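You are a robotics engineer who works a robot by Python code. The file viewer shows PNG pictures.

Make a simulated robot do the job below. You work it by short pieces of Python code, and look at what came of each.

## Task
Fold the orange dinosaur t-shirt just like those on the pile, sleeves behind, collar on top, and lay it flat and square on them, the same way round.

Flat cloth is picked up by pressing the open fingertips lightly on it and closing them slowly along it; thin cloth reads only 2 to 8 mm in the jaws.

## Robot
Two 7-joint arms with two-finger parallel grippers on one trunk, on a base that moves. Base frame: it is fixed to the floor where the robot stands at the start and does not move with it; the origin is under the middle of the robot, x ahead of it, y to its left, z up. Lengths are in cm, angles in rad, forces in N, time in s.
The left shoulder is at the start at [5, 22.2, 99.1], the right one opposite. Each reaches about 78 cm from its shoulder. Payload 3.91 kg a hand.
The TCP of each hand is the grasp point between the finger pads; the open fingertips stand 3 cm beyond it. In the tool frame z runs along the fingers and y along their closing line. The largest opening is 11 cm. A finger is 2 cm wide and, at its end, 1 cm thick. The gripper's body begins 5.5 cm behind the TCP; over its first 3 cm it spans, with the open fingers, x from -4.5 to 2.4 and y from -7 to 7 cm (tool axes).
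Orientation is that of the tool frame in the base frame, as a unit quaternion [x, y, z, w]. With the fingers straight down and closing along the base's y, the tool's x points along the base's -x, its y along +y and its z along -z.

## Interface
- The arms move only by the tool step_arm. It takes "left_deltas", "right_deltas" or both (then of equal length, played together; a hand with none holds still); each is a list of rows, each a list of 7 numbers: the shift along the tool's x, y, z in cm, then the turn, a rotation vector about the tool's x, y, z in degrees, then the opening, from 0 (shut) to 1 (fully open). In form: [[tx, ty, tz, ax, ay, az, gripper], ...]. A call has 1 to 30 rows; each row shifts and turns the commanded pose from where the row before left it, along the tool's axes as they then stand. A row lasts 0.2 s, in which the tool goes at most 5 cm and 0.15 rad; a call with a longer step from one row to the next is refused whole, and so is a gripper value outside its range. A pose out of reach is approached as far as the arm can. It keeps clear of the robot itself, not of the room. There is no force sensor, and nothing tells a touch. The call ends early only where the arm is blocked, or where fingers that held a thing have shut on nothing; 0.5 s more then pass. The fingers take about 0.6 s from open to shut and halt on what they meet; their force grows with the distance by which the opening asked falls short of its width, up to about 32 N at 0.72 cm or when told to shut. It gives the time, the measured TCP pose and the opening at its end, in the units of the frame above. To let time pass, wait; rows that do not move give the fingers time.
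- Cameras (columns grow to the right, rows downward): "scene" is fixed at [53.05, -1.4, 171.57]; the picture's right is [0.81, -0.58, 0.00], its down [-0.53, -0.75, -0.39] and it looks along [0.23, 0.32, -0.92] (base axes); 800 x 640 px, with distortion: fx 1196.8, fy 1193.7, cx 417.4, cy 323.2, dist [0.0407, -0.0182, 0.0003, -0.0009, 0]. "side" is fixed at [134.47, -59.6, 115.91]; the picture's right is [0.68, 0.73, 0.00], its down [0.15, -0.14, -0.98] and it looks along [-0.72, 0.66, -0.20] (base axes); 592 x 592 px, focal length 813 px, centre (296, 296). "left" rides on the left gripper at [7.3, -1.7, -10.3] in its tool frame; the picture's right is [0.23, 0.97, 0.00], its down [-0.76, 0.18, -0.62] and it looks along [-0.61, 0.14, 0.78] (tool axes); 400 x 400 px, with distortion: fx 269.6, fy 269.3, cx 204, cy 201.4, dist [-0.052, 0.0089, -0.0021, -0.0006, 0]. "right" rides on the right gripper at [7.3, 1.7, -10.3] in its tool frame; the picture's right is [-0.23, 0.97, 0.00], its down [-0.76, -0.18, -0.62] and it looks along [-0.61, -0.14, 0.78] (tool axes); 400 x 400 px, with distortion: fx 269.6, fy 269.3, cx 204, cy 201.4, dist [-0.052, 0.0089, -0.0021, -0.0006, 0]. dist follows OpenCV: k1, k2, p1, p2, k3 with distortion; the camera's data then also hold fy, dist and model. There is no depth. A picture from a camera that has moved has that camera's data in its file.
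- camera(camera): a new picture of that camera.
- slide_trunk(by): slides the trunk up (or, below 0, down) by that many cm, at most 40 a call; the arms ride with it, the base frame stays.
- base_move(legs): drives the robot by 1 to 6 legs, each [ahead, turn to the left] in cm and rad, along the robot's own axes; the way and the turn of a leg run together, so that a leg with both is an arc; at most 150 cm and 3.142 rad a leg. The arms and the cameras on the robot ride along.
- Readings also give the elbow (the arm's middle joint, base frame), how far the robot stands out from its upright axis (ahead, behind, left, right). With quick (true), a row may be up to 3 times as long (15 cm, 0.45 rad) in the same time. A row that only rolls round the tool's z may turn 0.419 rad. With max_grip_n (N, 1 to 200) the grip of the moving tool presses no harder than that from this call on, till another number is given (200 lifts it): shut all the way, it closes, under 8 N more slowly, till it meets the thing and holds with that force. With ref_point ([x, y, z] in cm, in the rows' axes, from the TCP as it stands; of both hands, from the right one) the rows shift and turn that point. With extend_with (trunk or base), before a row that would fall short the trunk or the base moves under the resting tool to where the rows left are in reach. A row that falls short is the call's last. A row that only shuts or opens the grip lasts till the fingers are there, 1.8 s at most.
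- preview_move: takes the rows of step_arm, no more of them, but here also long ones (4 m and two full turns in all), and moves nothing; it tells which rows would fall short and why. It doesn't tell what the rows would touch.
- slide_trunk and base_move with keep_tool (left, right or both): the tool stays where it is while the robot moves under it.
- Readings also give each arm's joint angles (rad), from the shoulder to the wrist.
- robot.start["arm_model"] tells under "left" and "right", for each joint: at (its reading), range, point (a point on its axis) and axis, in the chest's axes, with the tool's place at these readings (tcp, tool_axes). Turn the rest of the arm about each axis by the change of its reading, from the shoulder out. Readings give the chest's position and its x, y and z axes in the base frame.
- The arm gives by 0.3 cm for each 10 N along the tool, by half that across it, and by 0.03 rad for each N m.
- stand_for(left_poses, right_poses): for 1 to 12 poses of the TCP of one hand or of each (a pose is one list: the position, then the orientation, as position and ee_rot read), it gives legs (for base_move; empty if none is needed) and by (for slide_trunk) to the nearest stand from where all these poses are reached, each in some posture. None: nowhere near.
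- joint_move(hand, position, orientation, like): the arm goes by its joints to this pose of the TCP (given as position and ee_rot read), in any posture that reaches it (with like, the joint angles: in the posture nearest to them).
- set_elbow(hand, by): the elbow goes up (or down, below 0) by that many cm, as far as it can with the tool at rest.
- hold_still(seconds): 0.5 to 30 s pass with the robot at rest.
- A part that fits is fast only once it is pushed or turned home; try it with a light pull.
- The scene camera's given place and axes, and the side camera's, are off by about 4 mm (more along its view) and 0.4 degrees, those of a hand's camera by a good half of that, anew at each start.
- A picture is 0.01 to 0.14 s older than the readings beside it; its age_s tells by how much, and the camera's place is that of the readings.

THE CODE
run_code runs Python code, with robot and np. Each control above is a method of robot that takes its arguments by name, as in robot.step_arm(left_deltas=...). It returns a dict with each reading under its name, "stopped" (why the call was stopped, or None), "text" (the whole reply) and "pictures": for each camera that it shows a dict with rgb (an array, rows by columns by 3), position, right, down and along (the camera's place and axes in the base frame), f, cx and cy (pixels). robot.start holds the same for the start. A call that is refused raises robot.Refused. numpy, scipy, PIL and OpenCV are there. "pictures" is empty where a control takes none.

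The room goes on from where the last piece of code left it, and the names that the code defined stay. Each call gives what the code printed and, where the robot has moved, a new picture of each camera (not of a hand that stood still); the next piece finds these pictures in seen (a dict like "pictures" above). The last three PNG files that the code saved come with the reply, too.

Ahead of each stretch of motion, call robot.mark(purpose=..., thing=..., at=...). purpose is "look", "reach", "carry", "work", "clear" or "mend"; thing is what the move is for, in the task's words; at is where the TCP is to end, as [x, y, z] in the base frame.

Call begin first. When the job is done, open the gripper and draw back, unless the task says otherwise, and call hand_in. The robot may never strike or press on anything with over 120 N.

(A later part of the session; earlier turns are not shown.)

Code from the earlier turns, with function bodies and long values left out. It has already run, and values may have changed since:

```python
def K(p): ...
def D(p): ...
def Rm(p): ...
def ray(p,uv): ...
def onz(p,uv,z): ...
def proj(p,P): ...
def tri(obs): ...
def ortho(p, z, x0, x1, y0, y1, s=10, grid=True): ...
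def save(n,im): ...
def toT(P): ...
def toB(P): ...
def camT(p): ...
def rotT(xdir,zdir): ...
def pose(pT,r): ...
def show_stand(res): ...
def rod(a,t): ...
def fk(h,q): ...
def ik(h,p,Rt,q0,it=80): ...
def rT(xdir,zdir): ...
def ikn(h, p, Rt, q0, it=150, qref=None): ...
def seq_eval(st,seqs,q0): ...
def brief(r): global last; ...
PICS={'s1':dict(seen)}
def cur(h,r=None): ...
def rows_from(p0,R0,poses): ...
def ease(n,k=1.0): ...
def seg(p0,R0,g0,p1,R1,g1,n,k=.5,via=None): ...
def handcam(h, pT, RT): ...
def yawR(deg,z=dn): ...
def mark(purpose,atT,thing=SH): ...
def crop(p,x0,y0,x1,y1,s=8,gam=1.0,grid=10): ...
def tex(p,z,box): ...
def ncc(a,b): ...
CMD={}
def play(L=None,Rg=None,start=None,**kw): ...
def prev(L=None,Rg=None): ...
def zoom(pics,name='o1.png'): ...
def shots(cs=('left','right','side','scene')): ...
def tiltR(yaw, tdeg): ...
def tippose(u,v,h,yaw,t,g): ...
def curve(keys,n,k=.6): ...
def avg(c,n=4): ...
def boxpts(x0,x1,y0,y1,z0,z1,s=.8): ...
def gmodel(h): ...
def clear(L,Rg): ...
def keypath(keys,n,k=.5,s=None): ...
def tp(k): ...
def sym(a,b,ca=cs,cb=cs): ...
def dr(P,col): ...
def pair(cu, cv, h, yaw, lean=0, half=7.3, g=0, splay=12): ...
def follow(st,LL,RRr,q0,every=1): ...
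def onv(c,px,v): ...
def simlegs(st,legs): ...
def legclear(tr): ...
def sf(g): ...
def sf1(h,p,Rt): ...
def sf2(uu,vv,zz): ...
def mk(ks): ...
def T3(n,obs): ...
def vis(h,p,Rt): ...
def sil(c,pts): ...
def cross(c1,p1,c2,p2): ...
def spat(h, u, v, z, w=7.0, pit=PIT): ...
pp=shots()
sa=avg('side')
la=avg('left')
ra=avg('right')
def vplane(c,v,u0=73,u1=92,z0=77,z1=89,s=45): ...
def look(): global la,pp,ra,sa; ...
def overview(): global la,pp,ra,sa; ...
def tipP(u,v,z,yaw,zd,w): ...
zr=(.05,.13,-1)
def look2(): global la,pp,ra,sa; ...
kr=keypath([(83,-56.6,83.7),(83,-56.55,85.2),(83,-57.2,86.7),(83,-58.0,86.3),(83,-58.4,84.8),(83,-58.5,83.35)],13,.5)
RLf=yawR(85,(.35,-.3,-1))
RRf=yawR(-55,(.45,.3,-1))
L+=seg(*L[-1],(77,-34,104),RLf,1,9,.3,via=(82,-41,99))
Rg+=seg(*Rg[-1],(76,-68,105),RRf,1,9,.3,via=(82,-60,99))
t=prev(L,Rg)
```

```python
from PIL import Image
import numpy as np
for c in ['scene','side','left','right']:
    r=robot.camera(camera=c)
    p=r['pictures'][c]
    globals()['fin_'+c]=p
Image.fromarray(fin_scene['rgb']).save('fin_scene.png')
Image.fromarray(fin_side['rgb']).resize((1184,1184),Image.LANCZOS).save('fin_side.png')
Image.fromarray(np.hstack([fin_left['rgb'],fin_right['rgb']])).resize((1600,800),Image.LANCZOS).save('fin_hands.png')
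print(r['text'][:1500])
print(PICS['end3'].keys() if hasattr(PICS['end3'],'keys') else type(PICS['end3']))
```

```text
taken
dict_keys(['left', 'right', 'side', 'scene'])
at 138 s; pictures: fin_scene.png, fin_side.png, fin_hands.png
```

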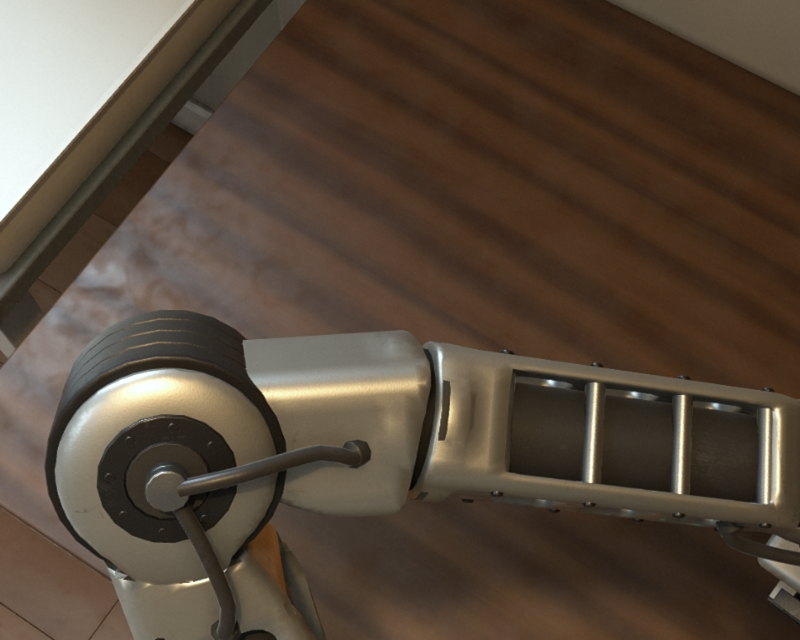

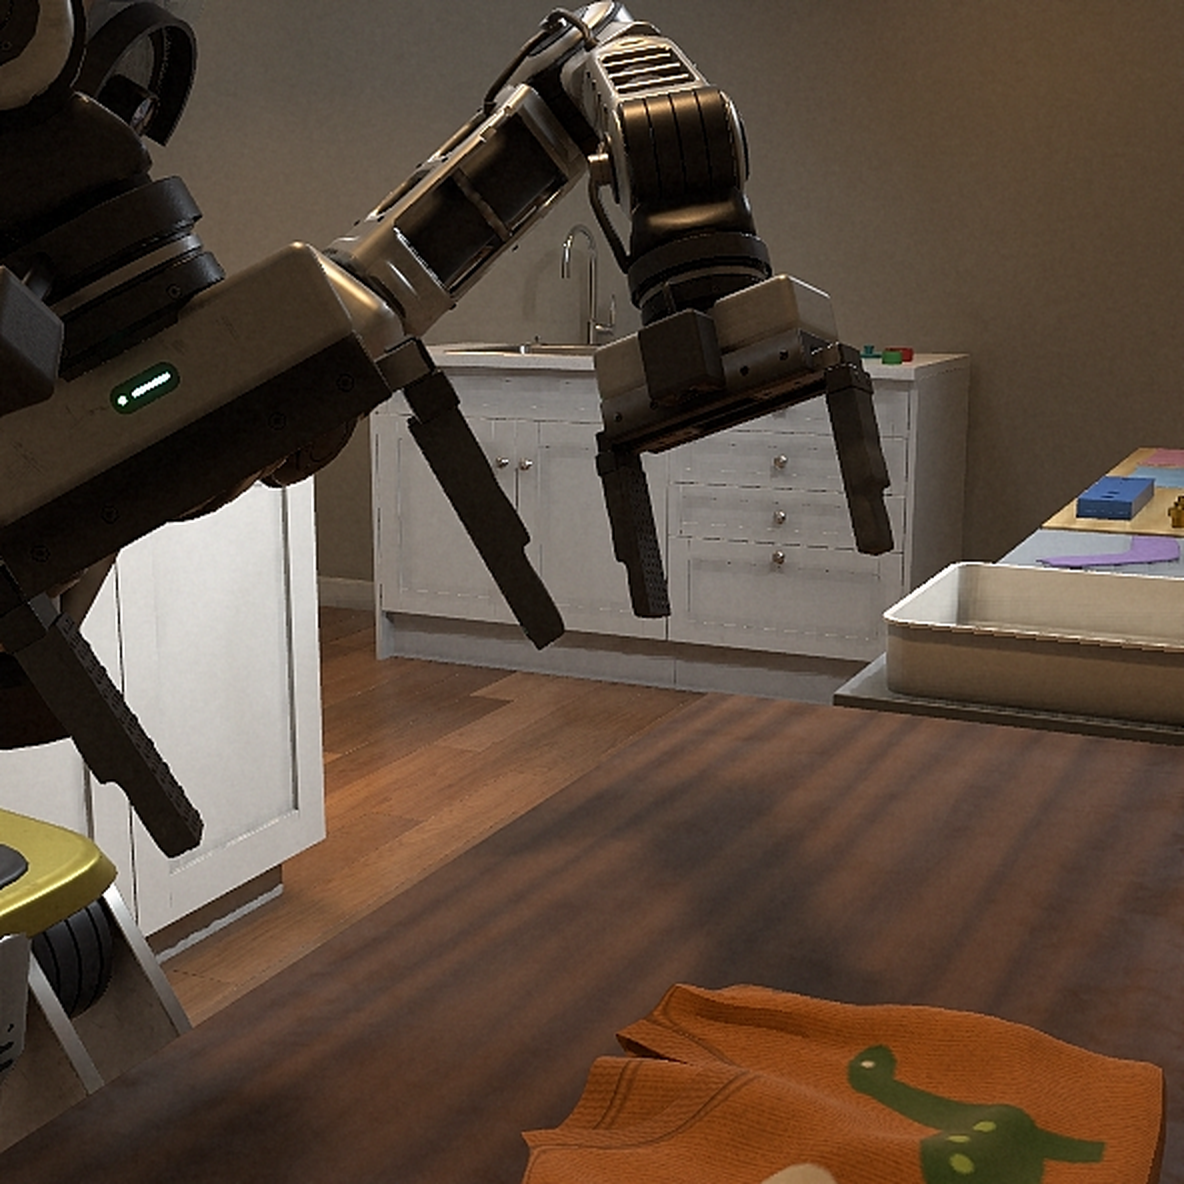

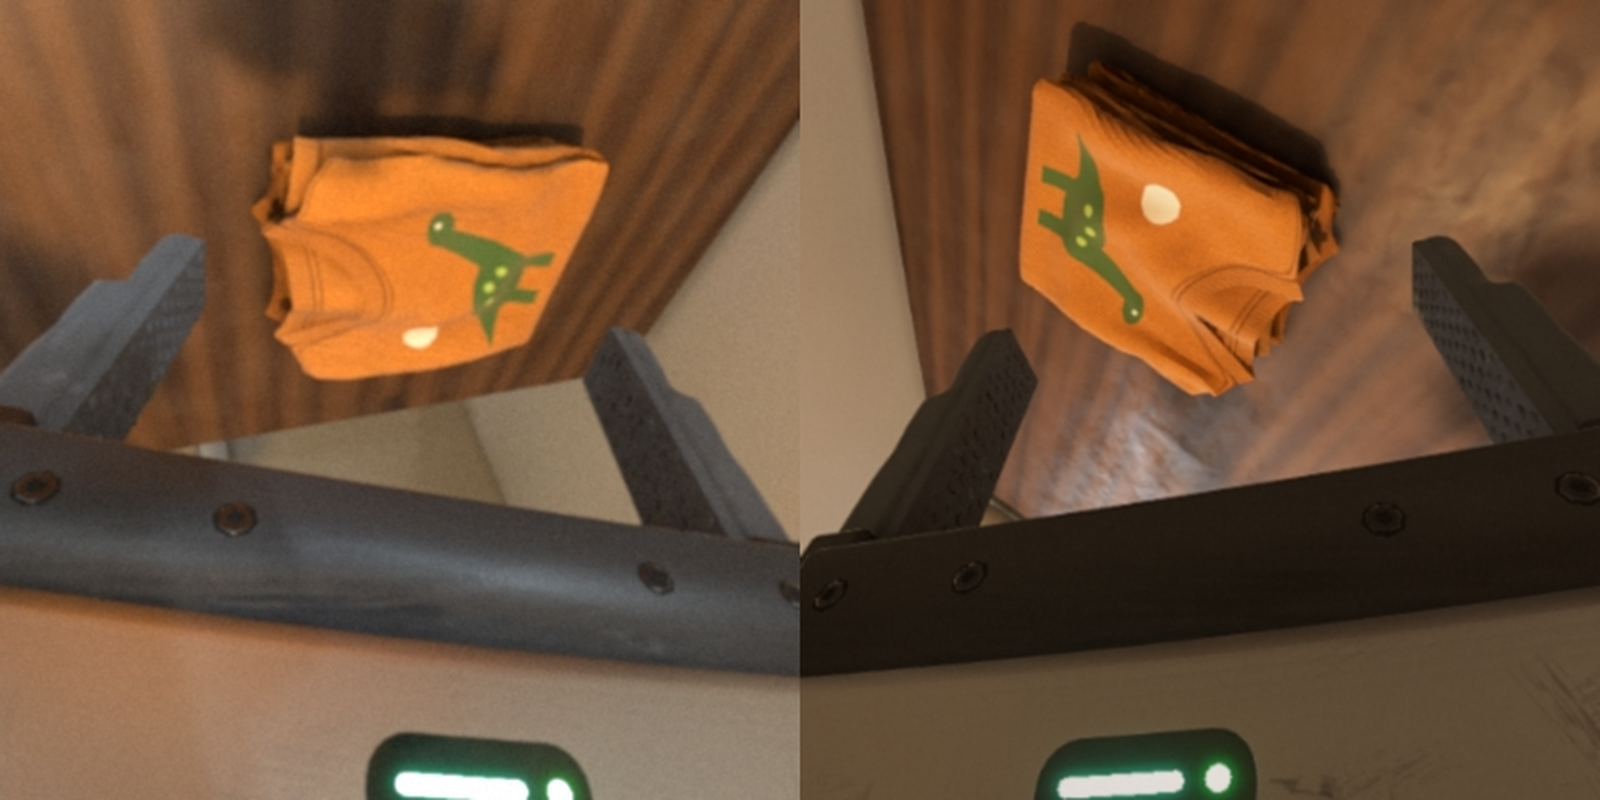

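```python
la=avg('left',8);ra=avg('right',8);sa=avg('side',6)
save('a1.png',crop(la,115,55,315,200,7,1,10))
save('a2.png',crop(ra,100,20,280,205,7,1,10))
save('a3.png',crop(sa,250,480,592,592,5,.7,10))
```

```text
at 138 s; pictures: a1.png, a2.png, a3.png
```

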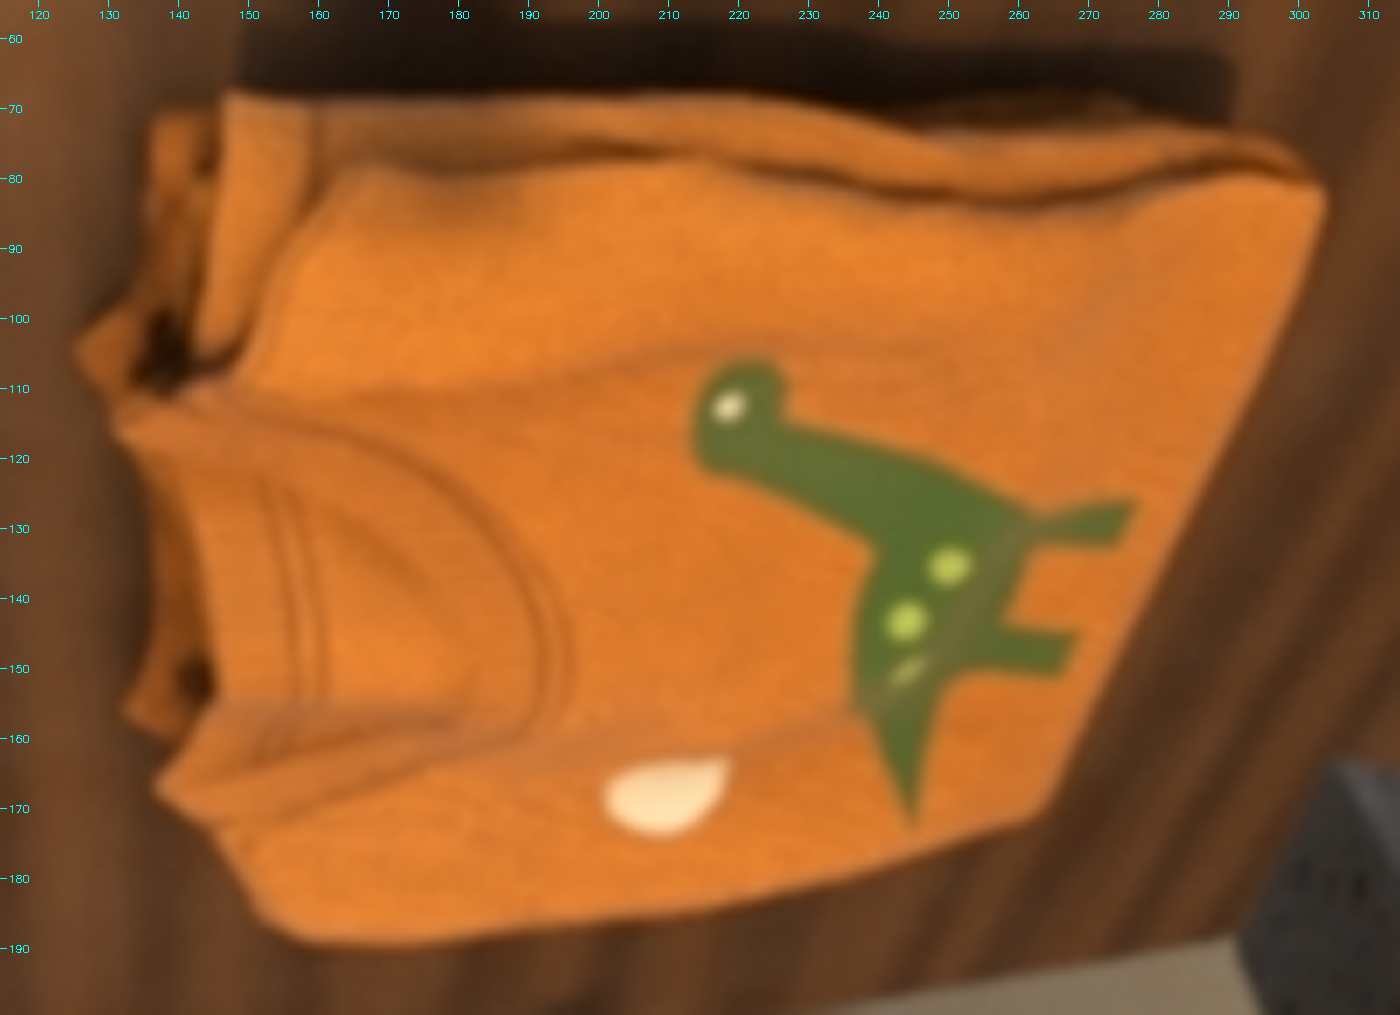

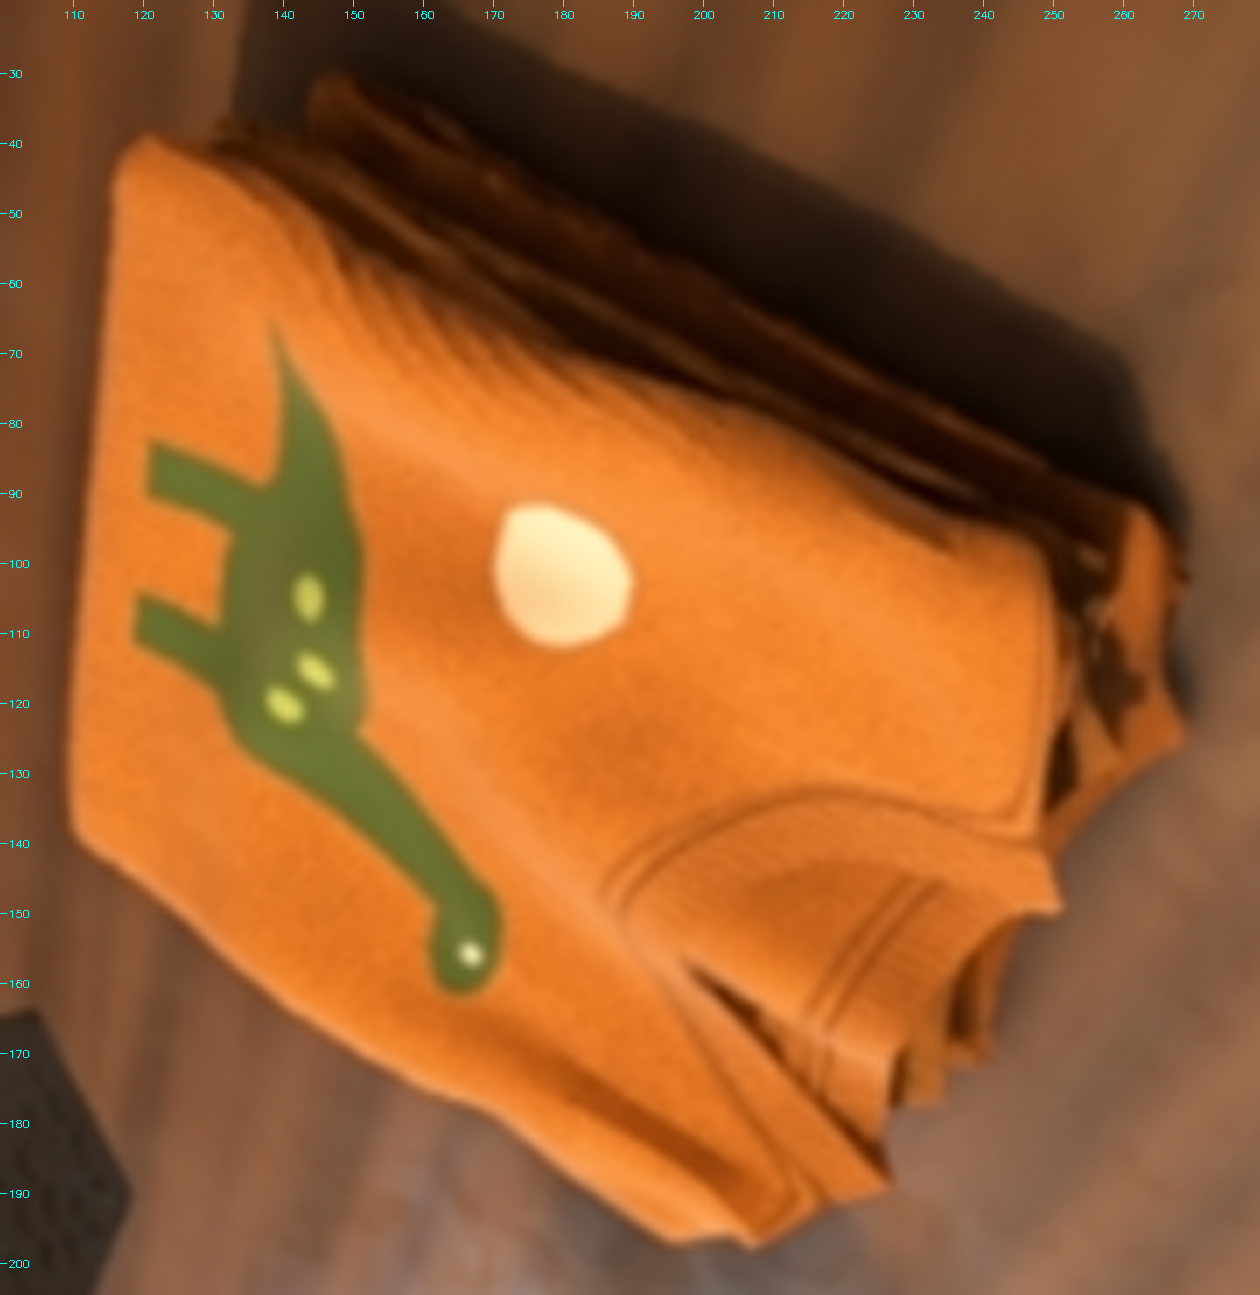

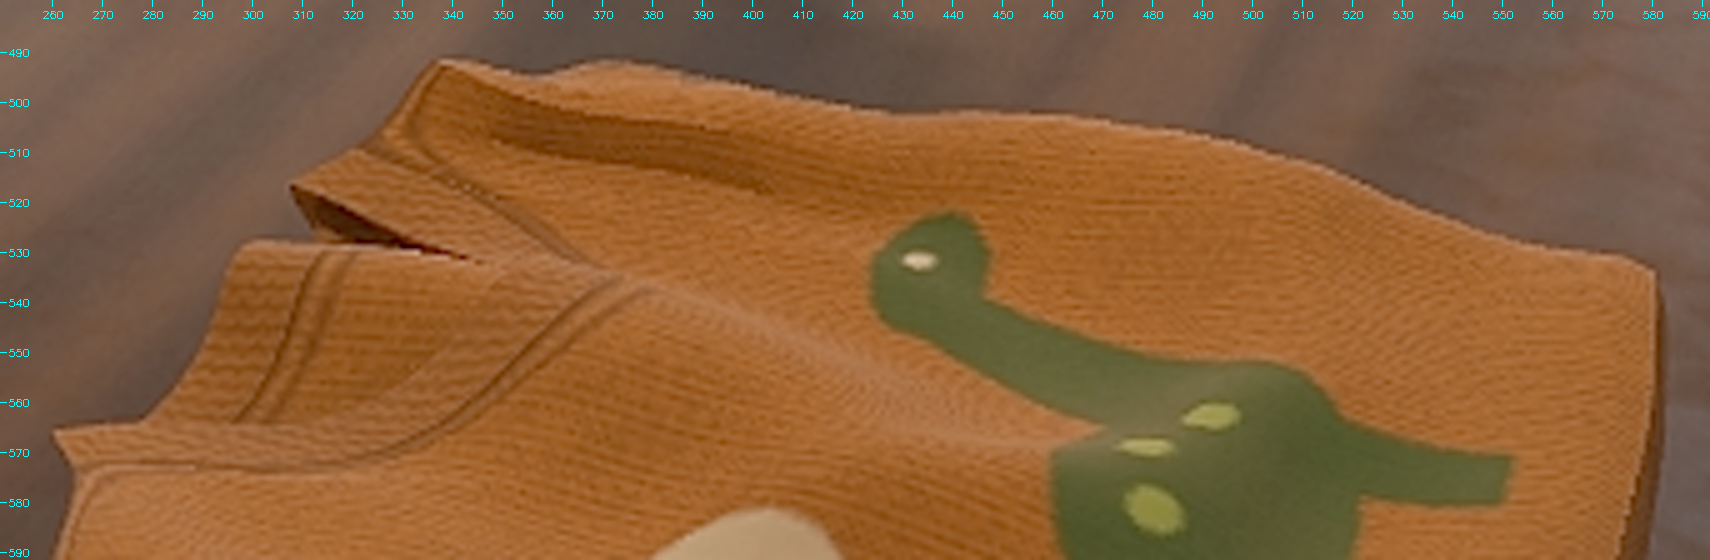

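```python
L,Rr,S=camT(la),camT(ra),camT(sa)
T3('eye',[(L,(218.6,112.5)),(Rr,(166.7,155.8)),(S,(433.3,531.5))])
T3('spot1',[(L,(250.1,135.3)),(Rr,(140.1,120.2)),(S,(491.7,562.6))])
T3('spot2',[(L,(244,143.2)),(Rr,(144.6,115.4)),(S,(478.7,568.7))])
T3('spot3',[(L,(244.3,150.1)),(Rr,(143.6,104.8)),(S,(480.2,581.3))])
T3('leg1',[(L,(277.2,125.8)),(Rr,(118.4,110.8)),(S,(552.6,570.7))])
T3('leg2',[(L,(266.3,151)),(Rr,(121,82.3))])
T3('tail',[(L,(245,173.5)),(Rr,(138,64))])
T3('sun',[(L,(209,167.5)),(Rr,(179.5,101.5))])
T3('collarL',[(L,(130.5,116)),(Rr,(226.8,188.7)),(S,(307.5,516.5))])
T3('collarR',[(L,(136.3,167)),(Rr,(251.3,149.3)),(S,(260,565.5))])
T3('neck ridge',[(L,(194,152)),(Rr,(187,149)),(S,(376,536))])
T3('back neck ridge',[(L,(145,155)),(Rr,(227,168)),(S,(297,529))])
T3('farL',[(L,(303.5,82)),(Rr,(110,138)),(S,(581,533))])
T3('farR',[(L,(263,170)),(Rr,(118,41))])
T3('shoulderR',[(L,(153,186)),(Rr,(249,98))])
save('a1.png',np.hstack([ortho(L,84.5,70,102,-66,-36,20),ortho(Rr,84.5,70,102,-66,-36,20),ortho(S,84.5,70,102,-66,-36,20)]))
```

```text
eye [ 86.6 -45.5  83.9] [0.11, 0.17, 0.23]
spot1 [ 92.1 -49.5  84.5] [0.11, 0.17, 0.22]
spot2 [ 91.5 -50.9  84.6] [0.12, 0.16, 0.22]
spot3 [ 92.  -52.5  84.6] [0.14, 0.16, 0.24]
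leg1 [ 96.4 -48.4  84.3] [0.14, 0.18, 0.24]
leg2 [ 96.5 -53.5  84.3] [0.03, 0.03]
tail [ 93.7 -57.9  84.8] [0.07, 0.07]
sun [ 87.1 -56.   84.1] [0.12, 0.12]
collarL [ 75.4 -45.8  82.9] [0.09, 0.2, 0.23]
collarR [ 75.6 -54.9  83. ] [0.09, 0.17, 0.2]
neck ridge [ 83.4 -50.7  85.3] [0.07, 0.11, 0.16]
back neck ridge [ 76.9 -51.1  84.6] [0.15, 0.3, 0.19]
farL [ 97.6 -41.4  84.2] [0.16, 0.29, 0.29]
farR [ 97.8 -58.7  84. ] [0.01, 0.01]
shoulderR [ 78.7 -60.8  82.5] [0.62, 0.62]
at 138 s; pictures: a1.png
```

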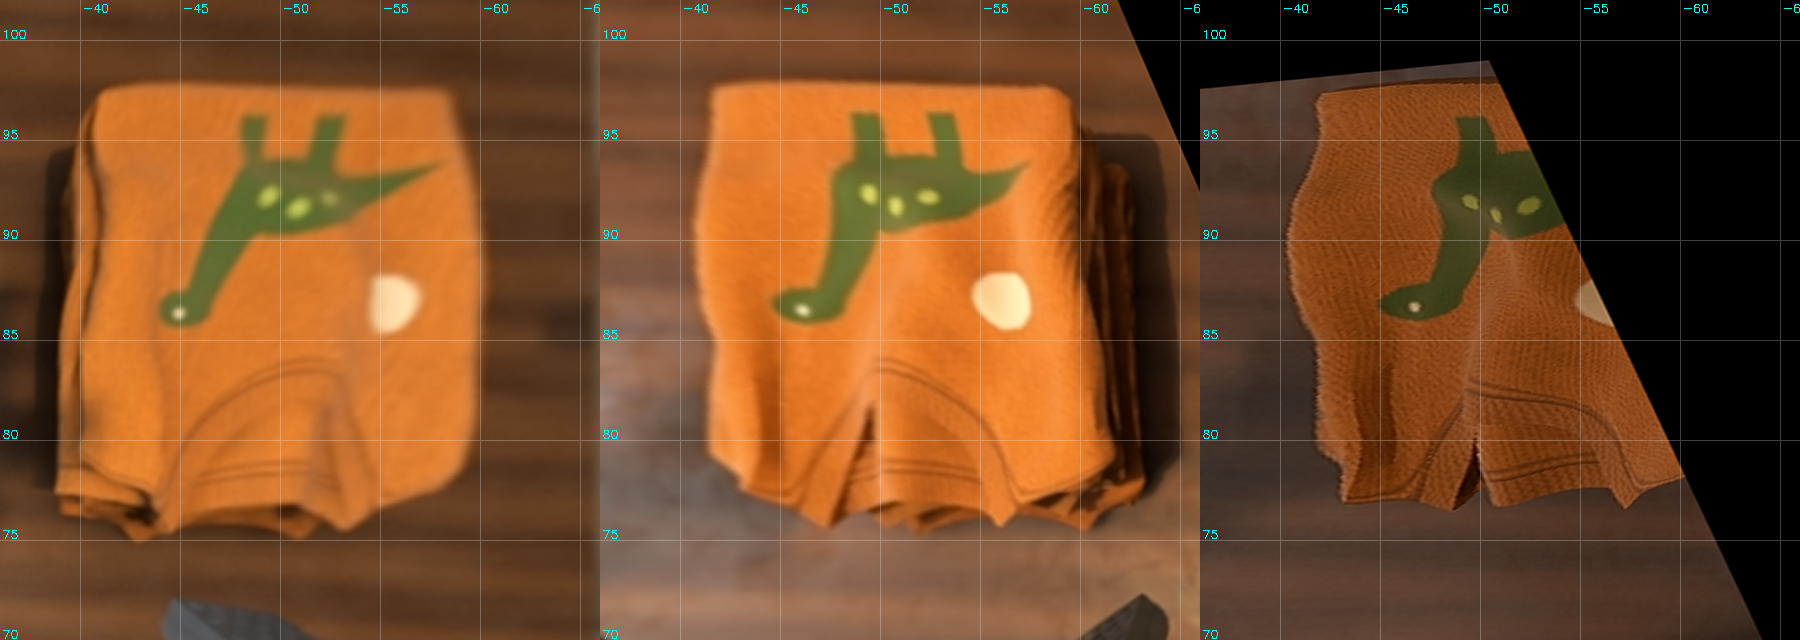

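Request:
hand_in()

```text
Handed in.
```

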